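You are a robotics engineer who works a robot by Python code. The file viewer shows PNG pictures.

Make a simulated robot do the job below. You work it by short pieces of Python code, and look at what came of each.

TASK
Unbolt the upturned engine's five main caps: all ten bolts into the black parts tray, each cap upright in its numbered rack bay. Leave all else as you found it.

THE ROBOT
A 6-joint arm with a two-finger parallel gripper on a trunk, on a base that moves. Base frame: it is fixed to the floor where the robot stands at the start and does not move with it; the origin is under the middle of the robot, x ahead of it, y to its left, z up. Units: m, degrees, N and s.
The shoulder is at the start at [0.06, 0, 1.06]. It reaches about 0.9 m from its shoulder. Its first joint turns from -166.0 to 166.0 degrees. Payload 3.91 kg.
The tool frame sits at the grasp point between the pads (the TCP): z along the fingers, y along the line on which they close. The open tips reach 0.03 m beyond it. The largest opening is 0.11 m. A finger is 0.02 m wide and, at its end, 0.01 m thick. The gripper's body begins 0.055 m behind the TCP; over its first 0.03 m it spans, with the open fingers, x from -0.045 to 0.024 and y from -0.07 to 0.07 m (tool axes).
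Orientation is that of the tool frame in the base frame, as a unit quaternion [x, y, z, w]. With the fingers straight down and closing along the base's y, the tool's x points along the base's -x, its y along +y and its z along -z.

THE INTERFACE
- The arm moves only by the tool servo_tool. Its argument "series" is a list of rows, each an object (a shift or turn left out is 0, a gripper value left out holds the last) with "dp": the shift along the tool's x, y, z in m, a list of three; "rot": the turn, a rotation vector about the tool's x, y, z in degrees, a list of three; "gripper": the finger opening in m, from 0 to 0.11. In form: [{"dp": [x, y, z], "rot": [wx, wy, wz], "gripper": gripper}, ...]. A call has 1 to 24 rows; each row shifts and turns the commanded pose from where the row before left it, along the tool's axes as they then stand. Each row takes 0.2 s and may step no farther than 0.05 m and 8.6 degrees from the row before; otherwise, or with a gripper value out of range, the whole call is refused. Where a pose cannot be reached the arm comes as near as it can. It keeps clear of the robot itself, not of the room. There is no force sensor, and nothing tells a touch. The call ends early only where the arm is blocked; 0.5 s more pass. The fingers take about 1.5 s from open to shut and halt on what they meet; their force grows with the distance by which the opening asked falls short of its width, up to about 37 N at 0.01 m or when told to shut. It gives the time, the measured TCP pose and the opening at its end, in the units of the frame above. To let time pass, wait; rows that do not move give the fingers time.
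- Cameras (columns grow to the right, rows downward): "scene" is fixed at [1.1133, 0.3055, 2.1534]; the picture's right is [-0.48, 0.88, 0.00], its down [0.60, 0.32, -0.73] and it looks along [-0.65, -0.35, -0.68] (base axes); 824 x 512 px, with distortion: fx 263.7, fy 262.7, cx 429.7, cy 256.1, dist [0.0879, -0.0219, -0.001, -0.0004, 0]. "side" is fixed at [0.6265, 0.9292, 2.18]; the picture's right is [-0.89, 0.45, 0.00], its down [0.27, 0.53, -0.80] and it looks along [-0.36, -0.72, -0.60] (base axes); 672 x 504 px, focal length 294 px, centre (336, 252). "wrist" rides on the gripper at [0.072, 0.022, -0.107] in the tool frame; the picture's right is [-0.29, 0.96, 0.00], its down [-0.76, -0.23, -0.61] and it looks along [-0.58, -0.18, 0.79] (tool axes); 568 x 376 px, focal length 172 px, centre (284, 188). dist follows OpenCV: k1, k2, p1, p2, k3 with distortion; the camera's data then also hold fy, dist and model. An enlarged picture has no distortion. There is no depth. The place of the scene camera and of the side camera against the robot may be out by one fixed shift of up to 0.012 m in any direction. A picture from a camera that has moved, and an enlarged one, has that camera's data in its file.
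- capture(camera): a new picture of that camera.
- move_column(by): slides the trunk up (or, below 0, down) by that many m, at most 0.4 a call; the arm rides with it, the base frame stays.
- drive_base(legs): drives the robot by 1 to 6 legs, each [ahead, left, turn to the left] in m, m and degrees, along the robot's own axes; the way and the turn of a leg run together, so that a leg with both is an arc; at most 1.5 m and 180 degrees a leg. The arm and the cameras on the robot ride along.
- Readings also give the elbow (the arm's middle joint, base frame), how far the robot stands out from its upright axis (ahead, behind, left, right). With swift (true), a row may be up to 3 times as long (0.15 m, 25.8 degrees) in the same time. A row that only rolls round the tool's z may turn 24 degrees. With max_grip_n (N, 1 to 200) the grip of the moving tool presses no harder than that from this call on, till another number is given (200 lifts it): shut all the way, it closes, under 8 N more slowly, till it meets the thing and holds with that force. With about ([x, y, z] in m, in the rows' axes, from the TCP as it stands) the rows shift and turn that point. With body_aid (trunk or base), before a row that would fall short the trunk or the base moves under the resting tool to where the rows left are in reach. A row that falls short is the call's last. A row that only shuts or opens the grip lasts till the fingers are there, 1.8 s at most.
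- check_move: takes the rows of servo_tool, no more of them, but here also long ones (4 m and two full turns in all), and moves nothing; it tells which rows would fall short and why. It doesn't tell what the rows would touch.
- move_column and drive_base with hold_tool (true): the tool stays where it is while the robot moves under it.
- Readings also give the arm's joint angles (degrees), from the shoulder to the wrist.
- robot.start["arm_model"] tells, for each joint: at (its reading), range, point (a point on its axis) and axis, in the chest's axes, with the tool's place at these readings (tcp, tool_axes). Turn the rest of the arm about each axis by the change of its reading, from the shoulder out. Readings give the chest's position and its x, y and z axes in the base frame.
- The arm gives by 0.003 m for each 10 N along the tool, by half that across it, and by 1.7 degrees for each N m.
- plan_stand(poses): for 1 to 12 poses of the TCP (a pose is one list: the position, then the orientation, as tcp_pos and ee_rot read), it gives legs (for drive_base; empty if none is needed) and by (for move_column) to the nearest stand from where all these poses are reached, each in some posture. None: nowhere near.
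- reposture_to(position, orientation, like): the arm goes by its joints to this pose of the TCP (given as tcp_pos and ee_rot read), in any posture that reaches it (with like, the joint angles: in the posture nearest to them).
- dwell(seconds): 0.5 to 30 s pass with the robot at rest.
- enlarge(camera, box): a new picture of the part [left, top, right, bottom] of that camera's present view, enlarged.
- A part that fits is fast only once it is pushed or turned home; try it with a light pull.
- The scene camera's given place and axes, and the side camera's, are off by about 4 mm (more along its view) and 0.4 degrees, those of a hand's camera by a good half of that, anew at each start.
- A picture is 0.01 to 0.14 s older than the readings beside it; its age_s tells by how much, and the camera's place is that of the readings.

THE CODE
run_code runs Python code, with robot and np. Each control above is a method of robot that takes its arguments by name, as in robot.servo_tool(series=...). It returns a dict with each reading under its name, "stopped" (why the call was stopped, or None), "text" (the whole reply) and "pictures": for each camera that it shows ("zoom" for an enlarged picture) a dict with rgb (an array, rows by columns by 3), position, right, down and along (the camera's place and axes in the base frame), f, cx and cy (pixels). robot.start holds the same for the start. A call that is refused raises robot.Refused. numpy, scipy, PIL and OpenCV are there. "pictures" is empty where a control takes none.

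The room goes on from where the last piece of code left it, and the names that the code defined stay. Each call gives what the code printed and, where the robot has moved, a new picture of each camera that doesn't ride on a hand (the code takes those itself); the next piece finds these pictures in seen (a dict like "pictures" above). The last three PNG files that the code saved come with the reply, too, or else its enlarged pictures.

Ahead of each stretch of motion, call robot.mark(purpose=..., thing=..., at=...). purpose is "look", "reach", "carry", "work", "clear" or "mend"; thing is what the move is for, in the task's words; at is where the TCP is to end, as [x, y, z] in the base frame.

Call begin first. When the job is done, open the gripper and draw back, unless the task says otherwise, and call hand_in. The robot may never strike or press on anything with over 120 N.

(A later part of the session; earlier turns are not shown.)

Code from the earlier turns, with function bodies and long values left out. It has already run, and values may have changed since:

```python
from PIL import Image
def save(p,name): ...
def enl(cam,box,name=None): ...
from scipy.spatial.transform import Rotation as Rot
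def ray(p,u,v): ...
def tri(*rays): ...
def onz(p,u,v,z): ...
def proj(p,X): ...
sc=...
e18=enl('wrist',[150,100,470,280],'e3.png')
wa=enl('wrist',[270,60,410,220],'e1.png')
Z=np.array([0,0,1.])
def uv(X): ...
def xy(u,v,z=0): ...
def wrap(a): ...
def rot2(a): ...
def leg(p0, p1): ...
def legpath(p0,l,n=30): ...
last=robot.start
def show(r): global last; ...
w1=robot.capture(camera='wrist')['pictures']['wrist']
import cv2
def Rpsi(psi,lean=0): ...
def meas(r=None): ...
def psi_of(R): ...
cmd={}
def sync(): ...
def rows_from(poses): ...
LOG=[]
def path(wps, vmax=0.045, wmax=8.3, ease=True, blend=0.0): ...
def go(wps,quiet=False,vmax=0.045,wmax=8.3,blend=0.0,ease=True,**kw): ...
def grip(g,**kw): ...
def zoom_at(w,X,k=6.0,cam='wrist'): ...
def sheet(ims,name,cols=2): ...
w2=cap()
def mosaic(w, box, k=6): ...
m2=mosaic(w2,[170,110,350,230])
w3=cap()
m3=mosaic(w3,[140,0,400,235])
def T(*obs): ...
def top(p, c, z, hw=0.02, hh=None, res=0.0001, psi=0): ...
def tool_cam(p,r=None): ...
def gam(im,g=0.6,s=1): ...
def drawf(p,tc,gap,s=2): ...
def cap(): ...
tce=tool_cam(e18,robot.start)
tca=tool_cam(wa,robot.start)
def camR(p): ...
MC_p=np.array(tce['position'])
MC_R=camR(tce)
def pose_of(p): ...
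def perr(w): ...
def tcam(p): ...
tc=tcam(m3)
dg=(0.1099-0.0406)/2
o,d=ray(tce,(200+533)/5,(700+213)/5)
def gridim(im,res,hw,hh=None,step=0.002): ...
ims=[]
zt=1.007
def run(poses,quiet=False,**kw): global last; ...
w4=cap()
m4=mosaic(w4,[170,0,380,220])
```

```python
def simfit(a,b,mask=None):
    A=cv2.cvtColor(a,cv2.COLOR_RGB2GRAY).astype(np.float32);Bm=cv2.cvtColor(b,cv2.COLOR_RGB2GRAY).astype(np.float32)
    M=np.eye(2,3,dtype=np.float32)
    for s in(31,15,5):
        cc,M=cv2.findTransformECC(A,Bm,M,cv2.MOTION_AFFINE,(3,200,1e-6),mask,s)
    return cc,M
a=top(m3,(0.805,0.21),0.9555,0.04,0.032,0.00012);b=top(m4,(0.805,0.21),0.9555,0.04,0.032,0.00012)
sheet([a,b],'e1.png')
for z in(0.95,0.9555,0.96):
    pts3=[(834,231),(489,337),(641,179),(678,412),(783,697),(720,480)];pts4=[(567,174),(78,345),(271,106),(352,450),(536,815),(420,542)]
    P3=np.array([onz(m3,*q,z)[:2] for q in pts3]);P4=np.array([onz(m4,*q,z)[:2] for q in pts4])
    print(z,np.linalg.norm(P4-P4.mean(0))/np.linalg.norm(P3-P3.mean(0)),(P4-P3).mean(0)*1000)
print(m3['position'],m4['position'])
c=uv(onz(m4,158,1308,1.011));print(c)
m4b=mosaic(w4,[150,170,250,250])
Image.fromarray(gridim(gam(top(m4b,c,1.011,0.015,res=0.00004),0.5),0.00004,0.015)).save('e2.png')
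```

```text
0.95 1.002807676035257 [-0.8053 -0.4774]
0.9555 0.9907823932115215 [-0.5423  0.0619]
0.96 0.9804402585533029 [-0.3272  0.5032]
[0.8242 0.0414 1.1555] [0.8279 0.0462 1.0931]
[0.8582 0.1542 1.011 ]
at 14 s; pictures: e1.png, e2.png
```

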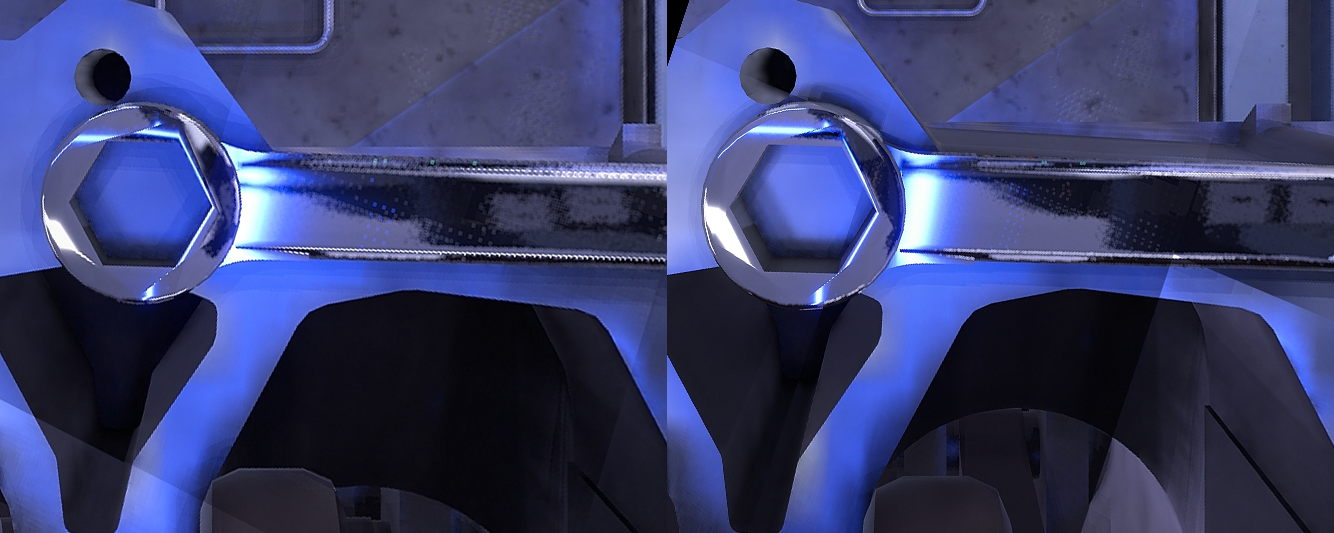

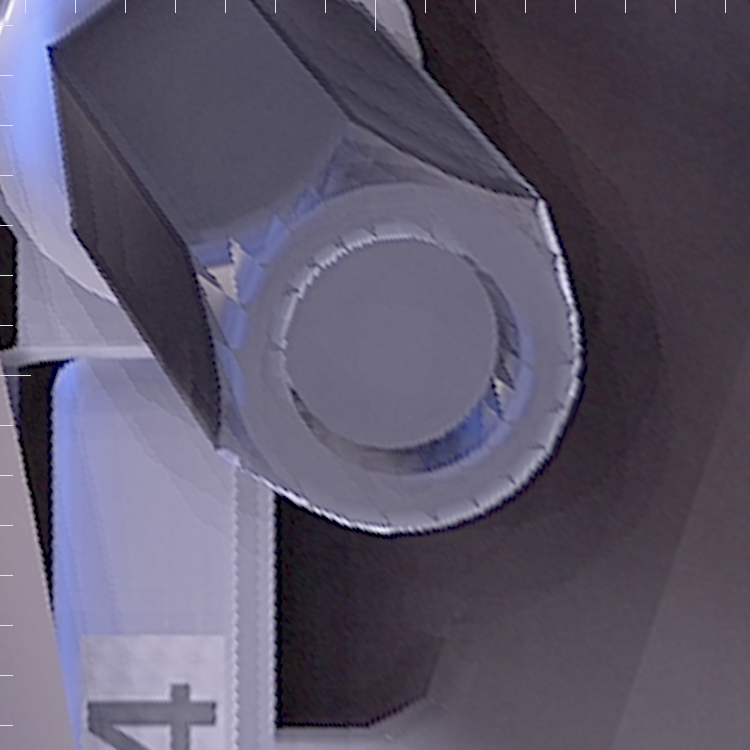

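```python
go([(cmd['p']+xy(0,0.0003,-0.0055),None,None)])
w5=cap();print(perr(w5));m5=mosaic(w5,[170,0,380,220]);save(m5,'e1.png')
print(m5['position'])
```

```text
t 14.7 uv [0.8649 0.2177 0.9832] psi 178.3 err [-0.3  0.5  2.2] rot [0.03 0.23 0.09] gap 0.0242 J [-12.4, 37.7, 0.0, 94.6, -0.3, 47.7, -76.3] cz 1.1302  
(array([-0.22,  0.76,  0.26]), array([0.05, 0.13, 0.17]))
[0.8289 0.0486 1.0886]
at 15 s; pictures: scene, side, e1.png
```

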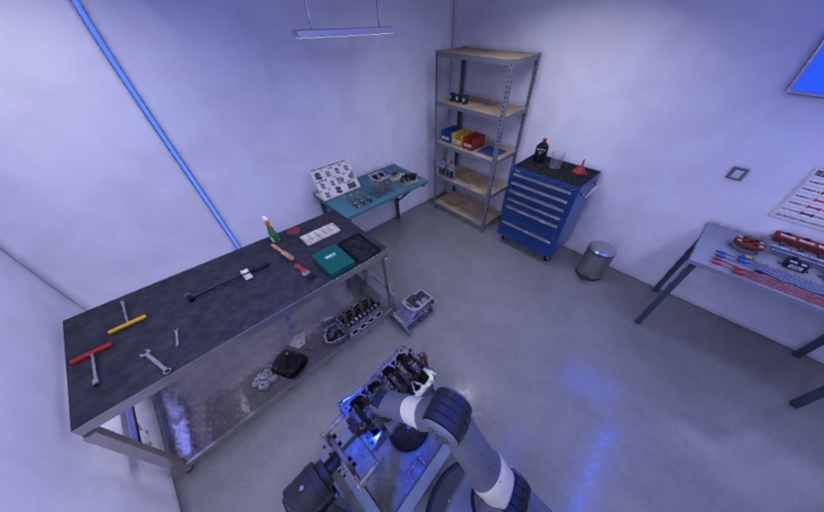

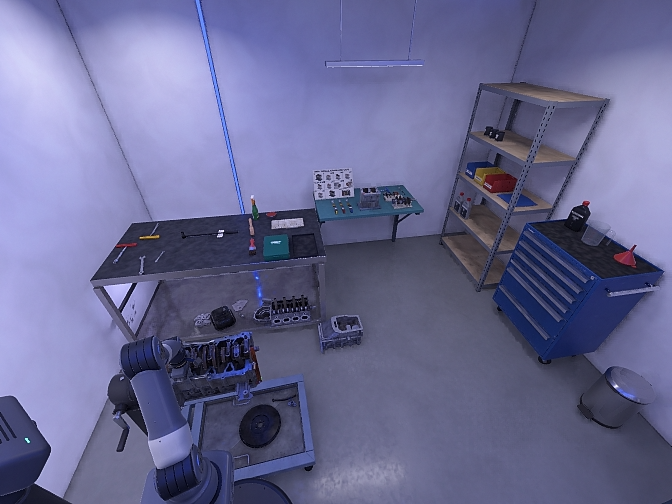

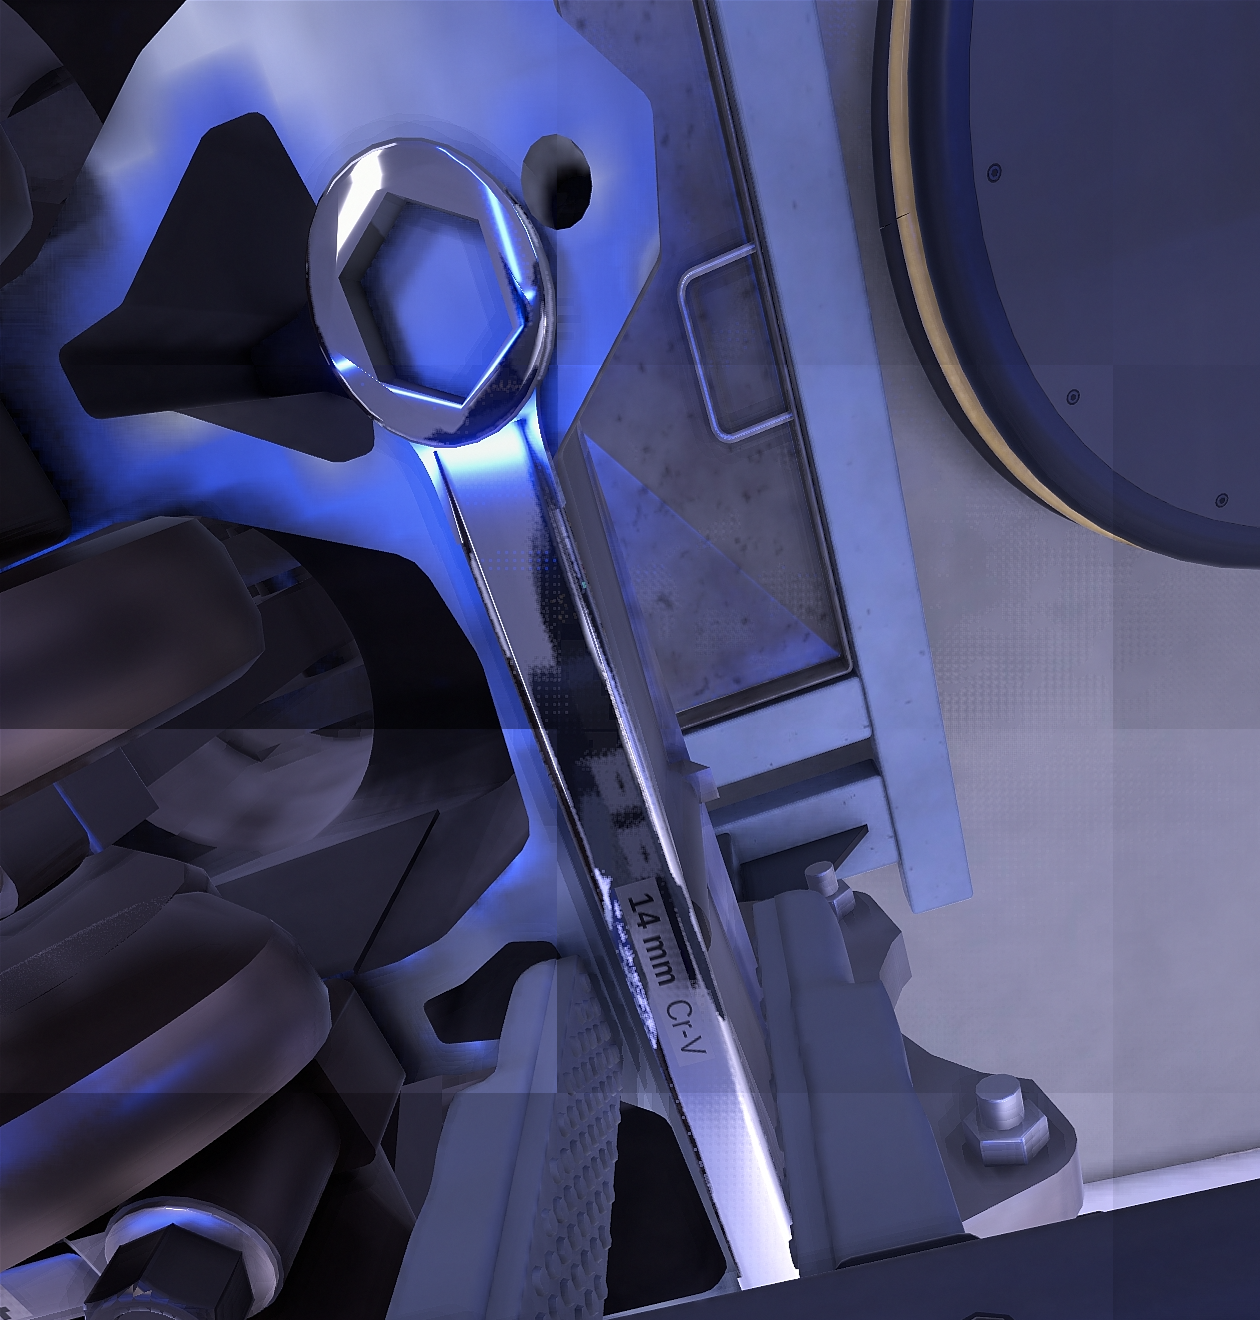

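```python
p=cmd['p']+xy(0,0,0.0018)
run([(p,cmd['R'],0.016),(p,cmd['R'],0.0)])
SP_HOME=(cmd['p'].copy(),cmd['R'].copy())
w6=cap();print(perr(w6));m6=mosaic(w6,[170,0,380,220]);save(m6,'e1.png')
```

```text
t 15.4 uv [0.865  0.2165 0.9832] psi 178.3 err [-0.2 -0.7  0.4] rot [0.14 0.21 0.09] gap 0.0117 J [-12.3, 37.7, 0.0, 94.4, -0.2, 47.6, -76.3] cz 1.13  
(array([-0.  , -0.15, -0.42]), array([0.13, 0.22, 0.03]))
at 15 s; pictures: scene, side, e1.png
```

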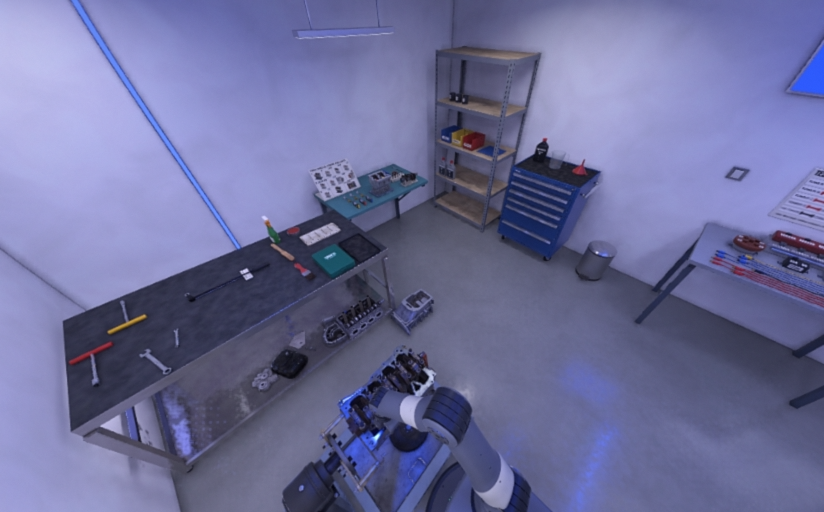

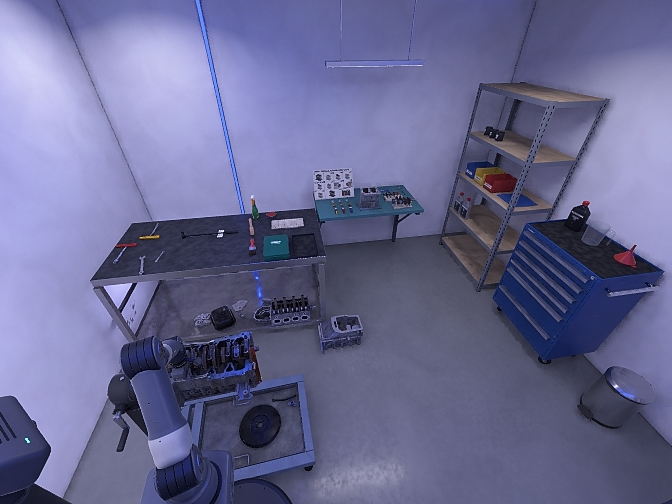

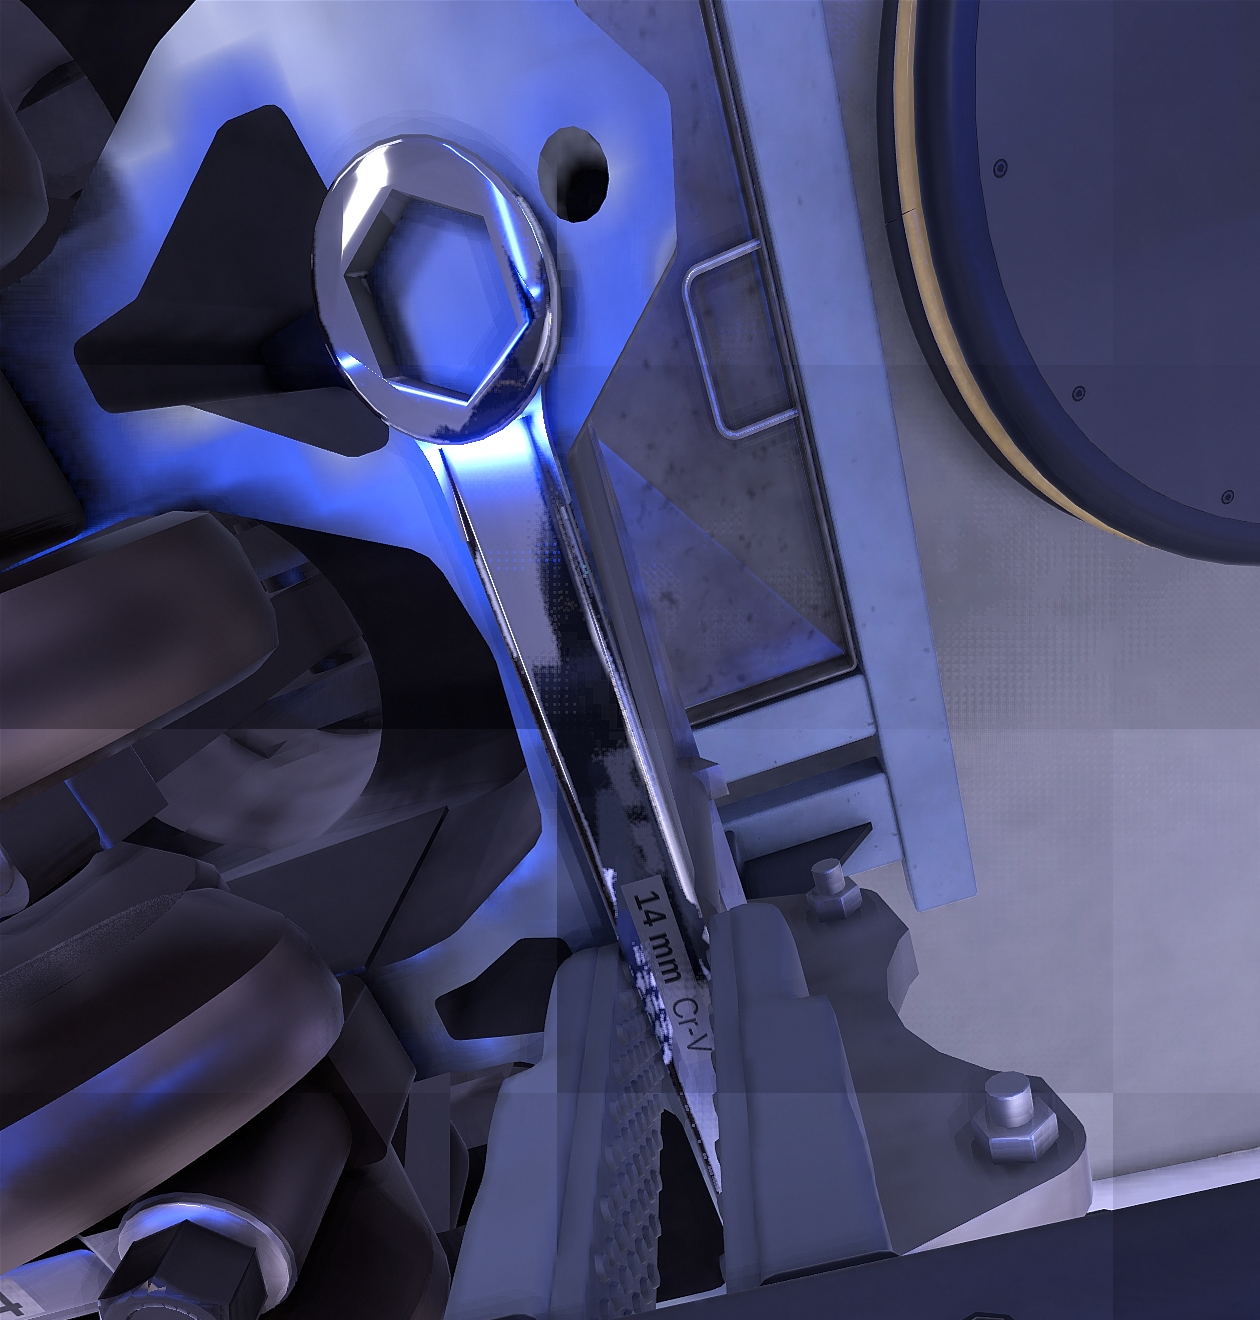

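```python
ims=[]
for k in ['1b','2b','3b','4b','5b','1a','2a','3a','4a','5a']:
    p,a,b=sc[k];c=uv(onz(p,a,b,0.993))
    im=gam(top(p,c,0.993,0.015,res=0.0001),0.5);cv2.putText(im,k,(5,20),0,0.7,(0,255,0),2);ims.append(im)
sheet(ims,'e1.png',5)
def ttop(p,c,z,hw=0.016,res=0.00004):
    # view on a plane of the tool frame (z along fingers); columns along tool x, rows along tool y
    n=int(round(2*hw/res));g=(np.arange(n)+.5)*res-hw
    gx,gy=np.meshgrid(g,g);X=np.stack([c[0]+gx,c[1]+gy,z+0*gx],-1)
    q=(proj(tcam(p),X)-0.5).astype(np.float32)
    return cv2.remap(p['rgb'],q[...,0],q[...,1],cv2.INTER_CUBIC)
Image.fromarray(gridim(gam(ttop(m6,(0.083,0),0.021),0.7),0.00004,0.016)).save('e2.png')
```

```text
at 15 s; pictures: e1.png, e2.png
```

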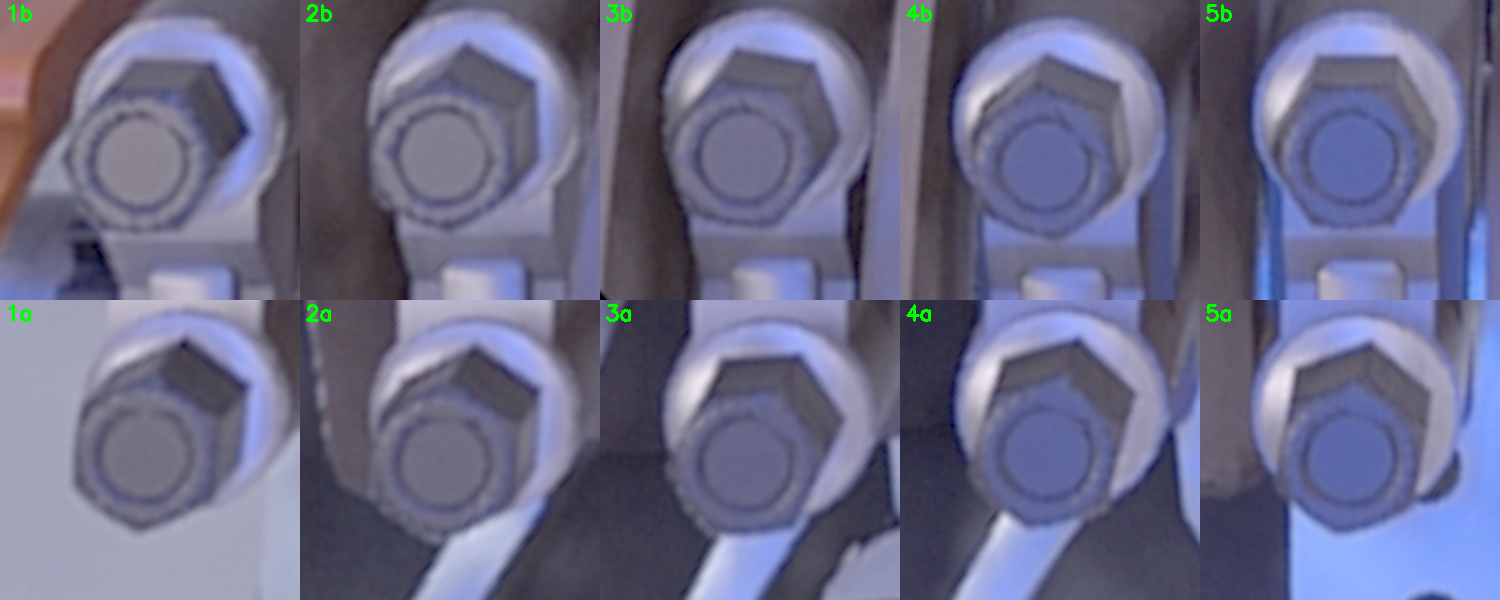

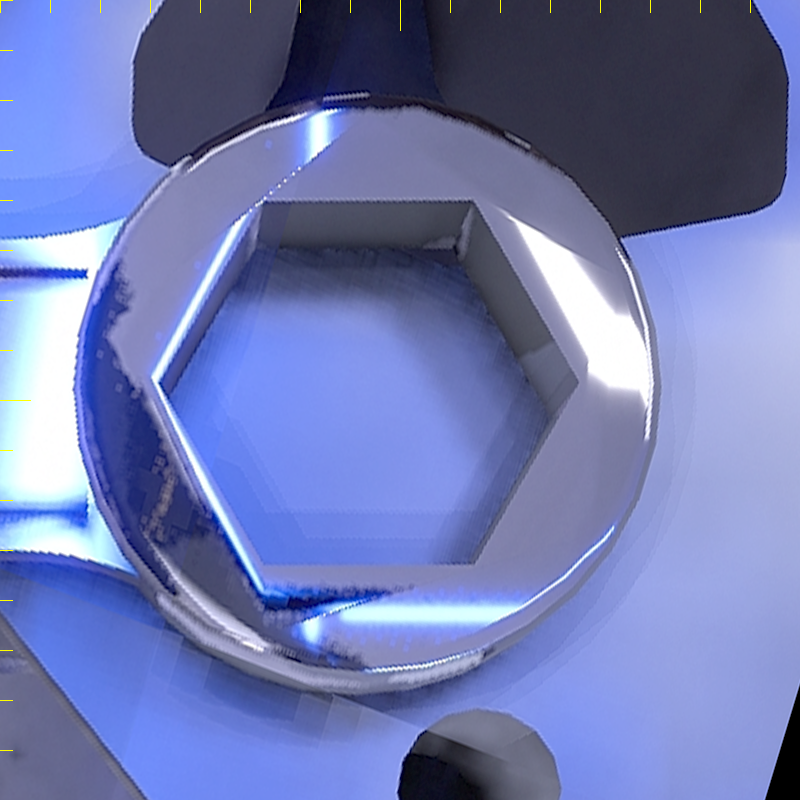

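```python
RING=np.array([0.0817,-0.0007,0.030])
BU={1:0.615,2:0.696,3:0.777,4:0.858,5:0.939}
BP={f'{i}{s}':np.array([BU[i],0.1566 if s=='b' else 0.0846,1.0125]) for i in BU for s in 'ab'}
HEX={'1b':0,'2b':30,'3b':49,'4b':37.6,'5b':0,'1a':24,'2a':27,'3a':3,'4a':15.5,'5a':21}
def tcp_for(b,psi,dz): return xy(b[0],b[1],b[2]+dz)-Rpsi(psi)@RING
def cpsi(): return psi_of(cmd['R'])
tgt=tcp_for(BP['5b'],240,0.005)
robot.mark(purpose='carry',thing='14 mm spanner to the near bolt of cap 5',at=list(tgt))
p0=cmd['p'].copy()
go([(p0+Z*0.035,None,None),(p0+Z*0.075,None,None),(tgt+Z*0.012,Rpsi(240),None),(tgt,None,None)],vmax=0.03,blend=0.5)
w7=cap();print(perr(w7));m7=mosaic(w7,[170,0,380,220]);save(m7,'e1.png')
Image.fromarray(gridim(gam(ttop(m7,(0.0817,-0.0007),0.021),0.5),0.00004,0.016)).save('e2.png')
```

```text
t 18.1 uv [0.9778 0.2285 1.0461] psi -120.0 err [-1.5  0.8 -1.4] rot [ 0.06  0.15 -0.01] gap 0.0116 J [-26.6, 34.2, 0.0, 86.1, 0.0, 59.5, -123.8] cz 1.13  
(array([-1.13, -0.67, -1.37]), array([-0.01, -0.02,  0.08]))
at 18 s; pictures: scene, side, e1.png, e2.png
```

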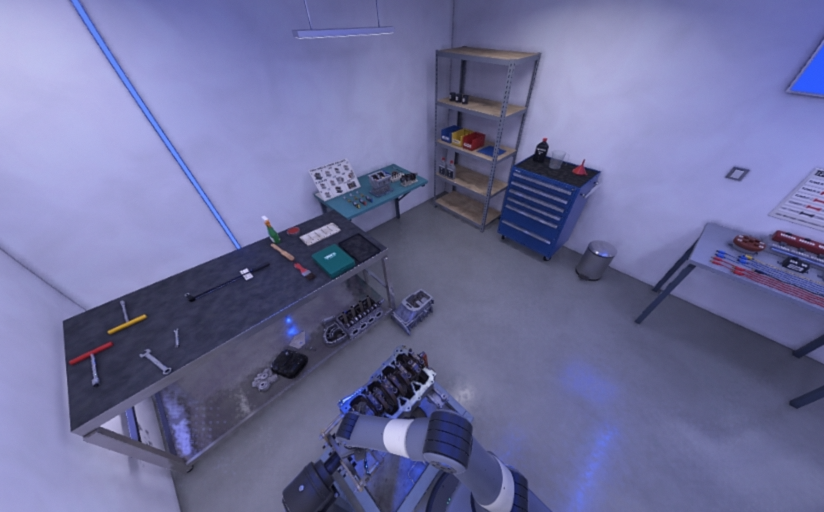

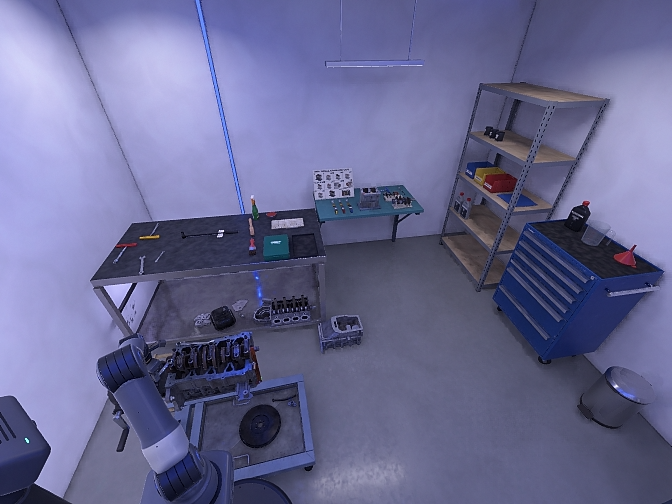

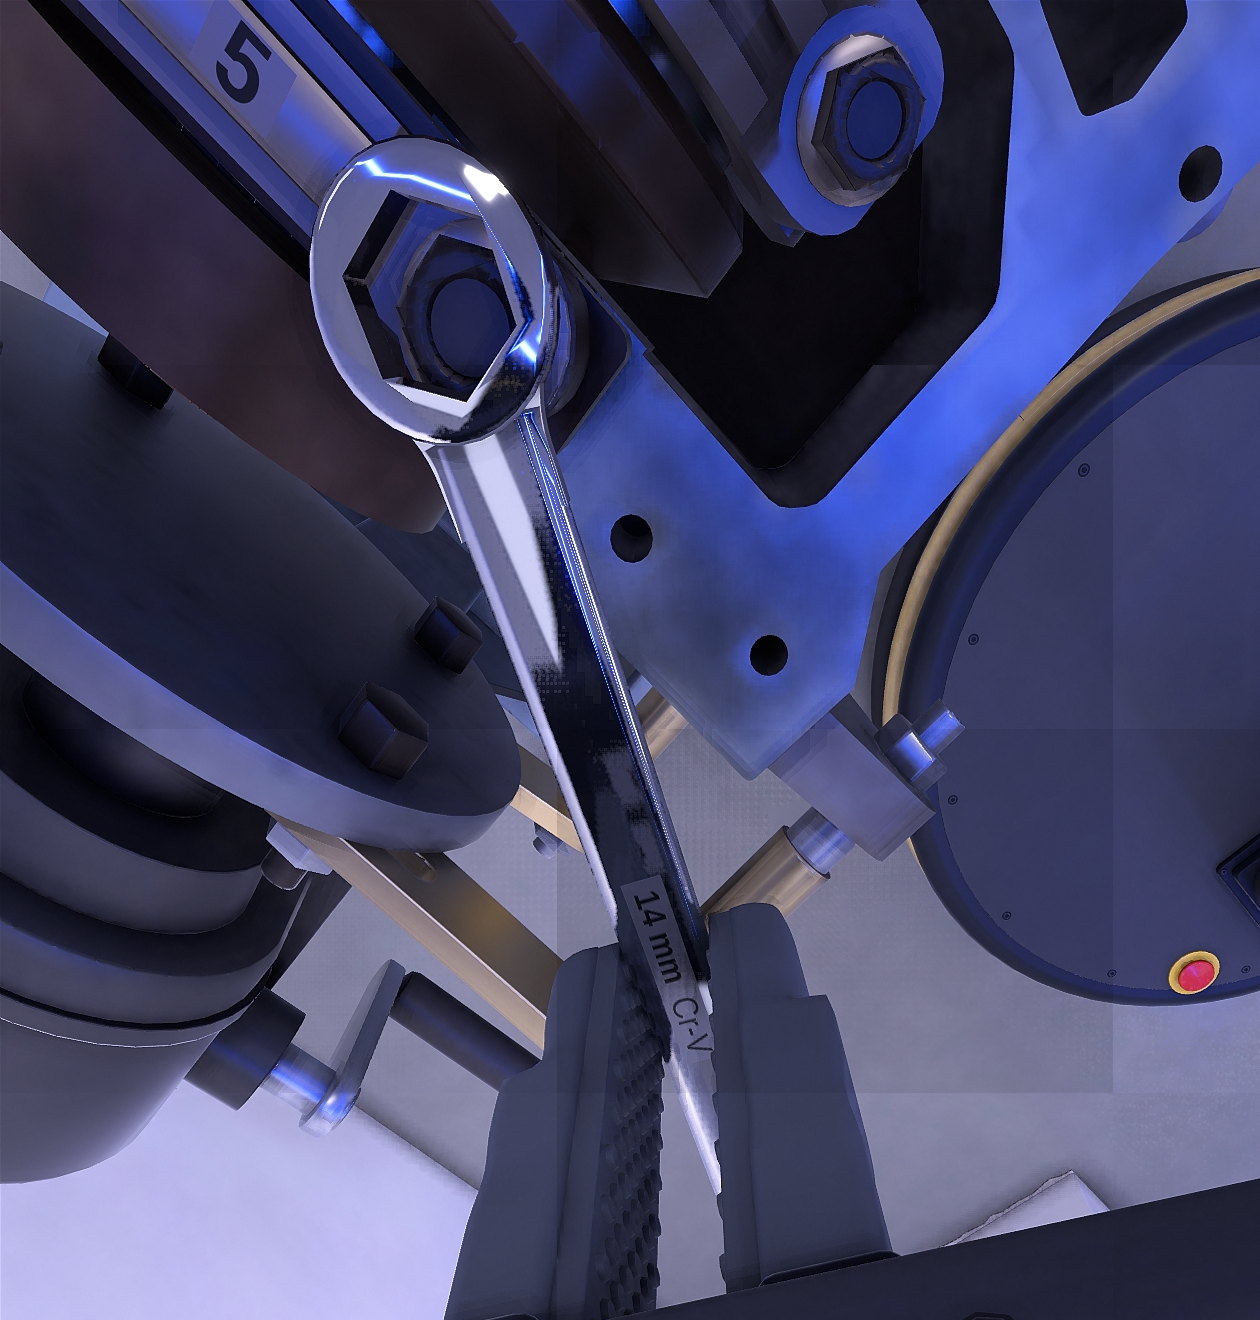

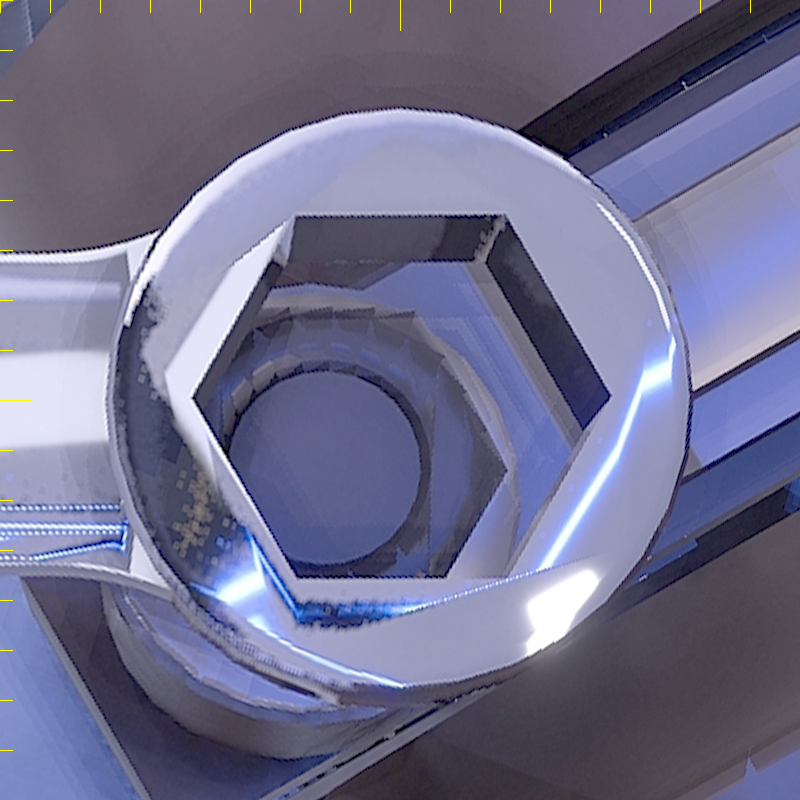

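```python
from scipy.ndimage import map_coordinates,gaussian_filter
from scipy.optimize import minimize
RES=0.00004;RC=np.array([0.0817,-0.0007]);ZR=0.022
def ringpic(w=None):
    w=w or cap();return mosaic(w,[215,15,305,76]) if False else mosaic(w,[205,8,297,80])
def hexpts(c,Rr,ang): 
    a=np.radians(ang+60*np.arange(7));return np.stack([c[0]+Rr*np.cos(a),c[1]+Rr*np.sin(a)],1)
def grads(im,s=1.5):
    g=np.log(im.astype(np.float32).mean(2)+12)
    return gaussian_filter(g,s,order=(0,1)),gaussian_filter(g,s,order=(1,0))
def samp(G,P,N):
    return map_coordinates(G[0],[P[:,1]-.5,P[:,0]-.5],order=1)*N[:,0]+map_coordinates(G[1],[P[:,1]-.5,P[:,0]-.5],order=1)*N[:,1]
def hexscore(G,x,mask=None):
    H=hexpts(x[:2],x[2],x[3]);t=np.linspace(0.1,0.9,25)[:,None];s=0
    for i in range(6):
        P=H[i]*(1-t)+H[i+1]*t;a=np.radians(x[3]+60*i+30);N=np.tile([np.cos(a),np.sin(a)],(25,1))
        v=np.sqrt(np.abs(samp(G,P,N))+1e-4)
        if mask is not None: v=v*(map_coordinates(mask,[P[:,1],P[:,0]],order=0)>0)
        s+=v.sum()
    return s
ringfit=np.array([401,396,211.5,0.])
def fit_ring(im,x0=None,span=8):
    G=grads(im);x0=ringfit if x0 is None else x0
    best=max(([x0[0]+a,x0[1]+b,x0[2],x0[3]] for a in range(-span,span+1,2) for b in range(-span,span+1,2)),key=lambda x:hexscore(G,np.array(x)))
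    r=minimize(lambda x:-hexscore(G,x),best,method='Nelder-Mead',options={'initial_simplex':np.array(best)+np.vstack([np.zeros(4),np.diag([1.5,1.5,1,0.4])])})
    return r.x
def fit_circle(im,rf,r0=96,c0=None,span=90):
    G=grads(im,2.0);m=np.zeros(im.shape[:2],np.uint8);cv2.fillPoly(m,[hexpts(rf[:2],rf[2]-9,rf[3]).astype(np.int32)],1)
    a=np.linspace(0,2*np.pi,120,endpoint=False);N=np.stack([np.cos(a),np.sin(a)],1)
    def sc_(x):
        P=x[:2]+x[2]*N;ok=map_coordinates(m,[P[:,1],P[:,0]],order=0)>0
        v=samp(G,P,N);return (np.sqrt(np.abs(v)+1e-5)*ok).sum()/max(ok.sum(),70)
    def flat(x):
        s=0
        for f in(0.5,0.75,0.88):
            P=x[:2]+f*x[2]*N;ok=map_coordinates(m,[P[:,1],P[:,0]],order=0)>0
            s+=(np.sqrt(np.abs(samp(G,P,N))+1e-5)*ok).sum()/max(ok.sum(),1)
        return s/3
    c0=np.array([375,445]) if c0 is None else c0
    f=lambda x:sc_(x)-flat(x)
    best=max((np.array([c0[0]+i,c0[1]+j,r0]) for i in range(-span,span+1,4) for j in range(-span,span+1,4)),key=f)
    r=minimize(lambda x:-f(x),best,method='Nelder-Mead',options={'initial_simplex':best+np.vstack([np.zeros(3),np.diag([2,2,2])])})
    return r.x,-r.fun
def px2tool(q,z):
    P=RC+(np.array(q[:2])-400)*RES
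    return MC_p[:2]+(P-MC_p[:2])*(z-MC_p[2])/(ZR-MC_p[2])
def tool2px(P,z):
    Q=MC_p[:2]+(np.array(P)-MC_p[:2])*(ZR-MC_p[2])/(z-MC_p[2]);return (Q-RC)/RES+400
def analyse(m,zb,name='e2.png',r0=None,span=90):
    global ringfit
    im=ttop(m,RC,ZR);rf=fit_ring(im);ringfit=rf
    r0=r0 or 0.0085/2/RES*(ZR-MC_p[2])/(zb-MC_p[2])
    cf,s=fit_circle(im,rf,r0,span=span)
    rc=px2tool(rf,ZR);bc=px2tool(cf,zb)
    o=gam(im,0.5).copy()
    cv2.polylines(o,[(hexpts(rf[:2],rf[2],rf[3])*16).astype(np.int32)],False,(255,0,0),1,cv2.LINE_AA,4)
    cv2.circle(o,tuple((cf[:2]*16).astype(int)),int(cf[2]*16),(0,255,0),1,cv2.LINE_AA,4)
    for dz,col in((0.0008,(255,255,0)),(0.0085,(0,255,255))):
        H=np.array([tool2px(q,zb+dz) for q in hexpts(bc,0.00808,rf[3])])
        for q in H: cv2.circle(o,tuple((q*16).astype(int)),3*16,col,1,cv2.LINE_AA,4)
    if name: Image.fromarray(o).save(name)
    print('ring',rf.round(1),'circle',cf.round(1),'score %.3f'%s,'dia mm %.2f'%(cf[2]*2*RES*1000*(zb-MC_p[2])/(ZR-MC_p[2])),'bolt-ring mm',((bc-rc)*1000).round(2))
    return rc,bc,o
rc,bc,o=analyse(m7,0.0345)
d=bc-rc
go([(cmd['p']+cmd['R']@np.array([d[0],d[1],0.0015]),None,None)])
w=cap();print(perr(w));m8=ringpic(w)
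rc,bc,o=analyse(m8,0.033,'e3.png')
```

```text
ring [403.5 392.5 211.5  -0.2] circle [325.7 464.2  96.8] score 0.342 dia mm 8.49 bolt-ring mm [-2.43  0.93]
t 18.7 uv [0.9787 0.2294 1.0462] psi -120.0 err [-0.9 -0.9  0.2] rot [ 0.11  0.05 -0.01] gap 0.0116 J [-26.9, 34.0, 0.0, 86.6, -0.1, 59.3, -123.5] cz 1.13  
(array([-0.8 , -1.07, -0.88]), array([0.12, 0.1 , 0.1 ]))
ring [403.4 392.  211.5  -0.3] circle [385.5 453.7  97. ] score 0.356 dia mm 8.42 bolt-ring mm [0.09 0.73]
at 19 s; pictures: scene, side, e2.png, e3.png
```

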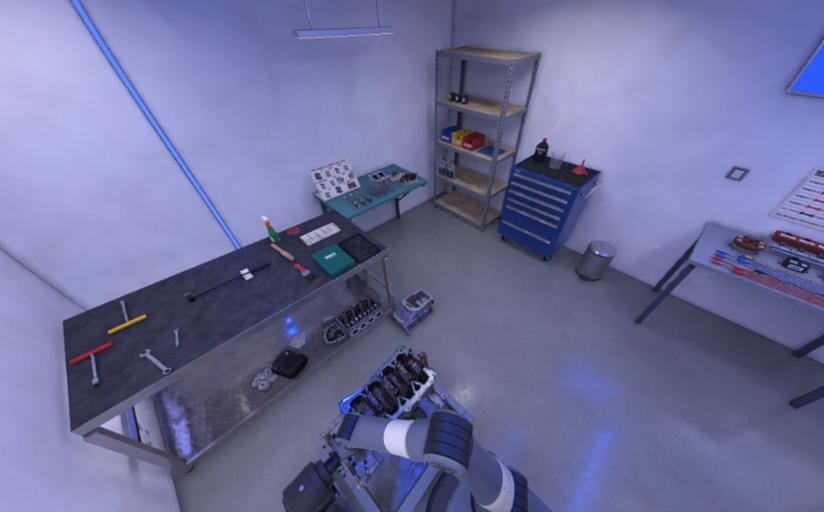

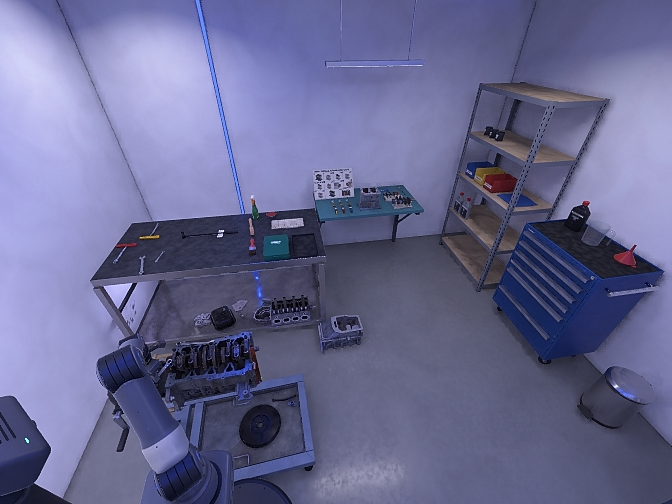

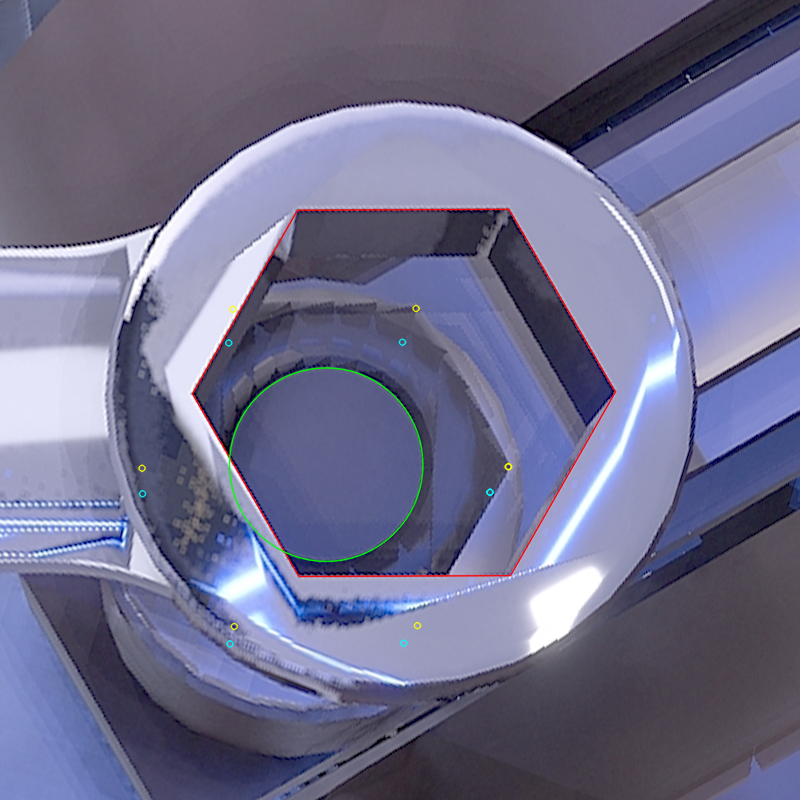

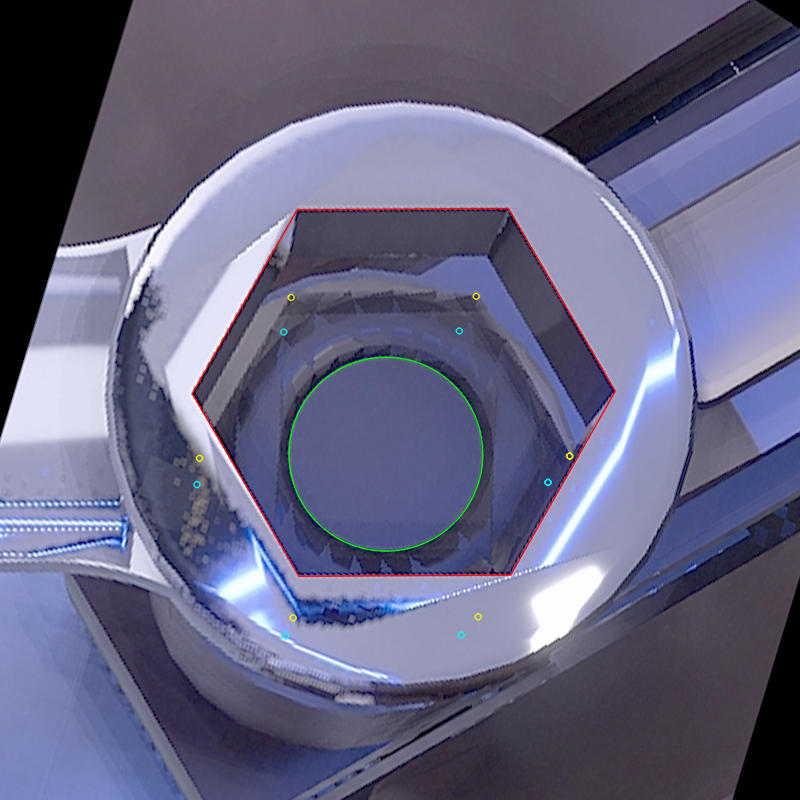

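```python
p=cmd['p']+cmd['R']@np.array([0.0001,0.0007,0.0005])
run([(p,cmd['R'],None),(p-Z*0.002,cmd['R'],None),(p-Z*0.0045,cmd['R'],None)])
w=cap();print(perr(w));m8=ringpic(w)
rc,bc,o=analyse(m8,0.0285,'e3.png',span=40)
```

```text
t 19.7 uv [0.9783 0.2314 1.0418] psi -120.2 err [-0.7  0.9  0.8] rot [-0.03  0.36  0.24] gap 0.0116 J [-26.9, 34.4, 0.0, 87.1, -0.3, 58.3, -123.3] cz 1.13  
(array([-0.69, -0.91, -0.61]), array([0.06, 0.19, 0.21]))
ring [403.5 387.3 211.9  -0.4] circle [397.6 409.7 100.3] score 0.391 dia mm 8.43 bolt-ring mm [ 0.26 -0.22]
at 20 s; pictures: scene, side, e3.png
```

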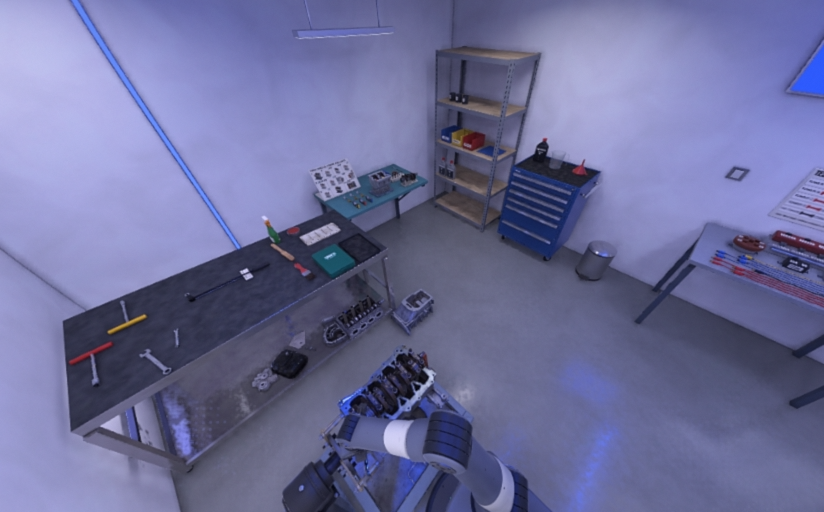

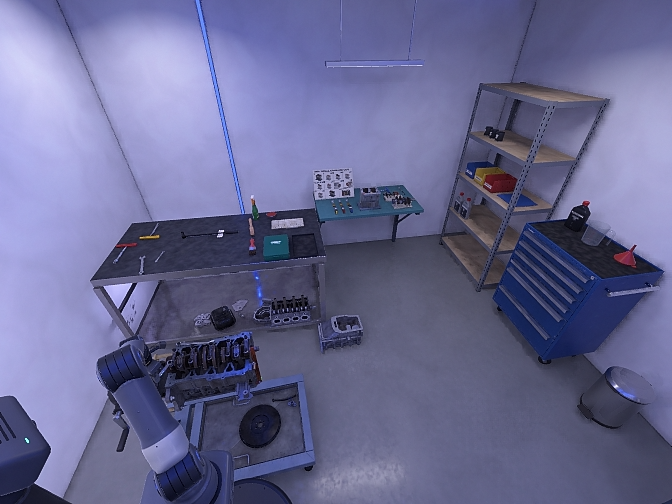

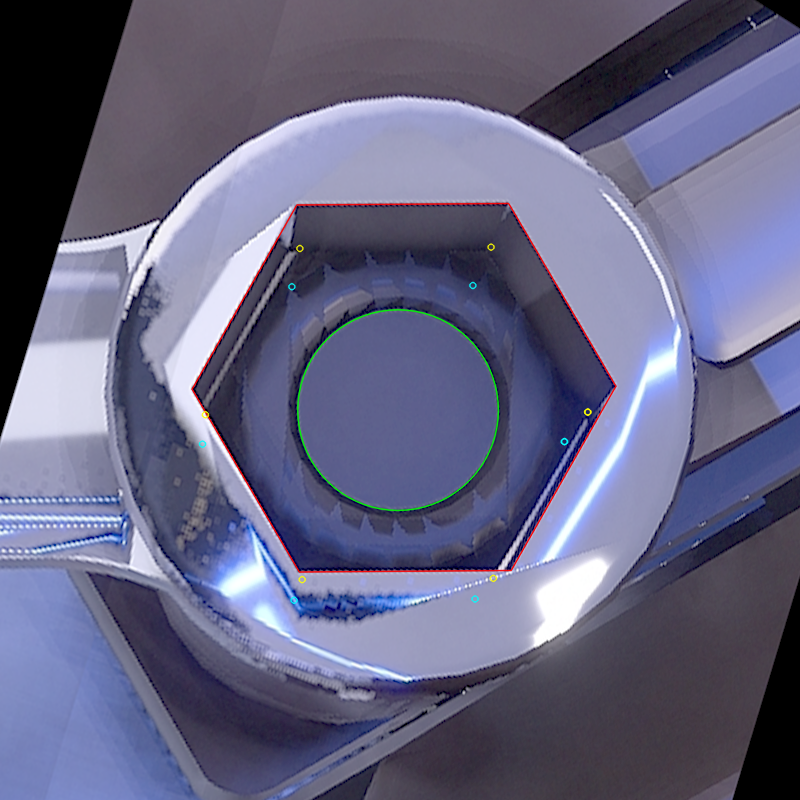

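```python
def turn_poses(axis_pt,ang,step=4.0,rise=0.0,g=None):
    n=int(np.ceil(abs(ang)/step));out=[]
    for i in range(1,n+1):
        Q=Rot.from_rotvec(Z*np.radians(ang*i/n)).as_matrix()
        out.append((axis_pt+Q@(cmd['p']-axis_pt)+Z*rise*i/n,Q@cmd['R'],g))
    return out
robot.mark(purpose='work',thing='near bolt of cap 5, crack it loose with the spanner',at=list(tcp_for(BP['5b'],270,-0.008)))
p=cmd['p']+cmd['R']@np.array([0.0001,-0.0002,0.0])
run([(p-Z*0.003,cmd['R'],None),(p-Z*0.0055,cmd['R'],None)])
w=cap();print(perr(w));m8=ringpic(w)
rc,bc,o1=analyse(m8,0.023,None,span=40)
AX=cmd['p']+cmd['R']@np.array([rc[0],rc[1],0.03]);print(uv(AX))
run(turn_poses(AX,12,3))
w=cap();print(perr(w));m9=mosaic(w,[170,0,380,220]);save(m9,'e1.png')
rc,bc,o2=analyse(m9,0.023,None,span=40)
sheet([o1,o2],'e2.png')
```

```text
t 20.4 uv [0.9779 0.2303 1.0344] psi -120.2 err [-1.3 -0.1 -1.1] rot [0.03 0.51 0.24] gap 0.0117 J [-27.0, 34.9, 0.0, 87.5, -0.5, 57.3, -123.0] cz 1.13  
(array([-0.44,  1.33, -0.9 ]), array([0.16, 0.46, 0.29]))
ring [396.  392.2 211.1  -0.7] circle [407.7 397.3 108.4] score 0.250 dia mm 8.74 bolt-ring mm [0.55 0.03]
[0.9392 0.1592 1.0055]
t 21.5 uv [0.9636 0.2372 1.0335] psi -108.1 err [ 0.2  0.2 -2. ] rot [0.   0.   0.09] gap 0.0116 J [-25.4, 33.5, 0.0, 90.0, 0.0, 56.4, -137.0] cz 1.13  
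(array([-0.15, -0.37, -2.42]), array([0.1 , 0.05, 0.14]))
ring [404.1 393.7 210.4  -0.8] circle [419.2 402.8 105.9] score 0.376 dia mm 8.54 bolt-ring mm [0.68 0.19]
at 22 s; pictures: scene, side, e1.png, e2.png
```

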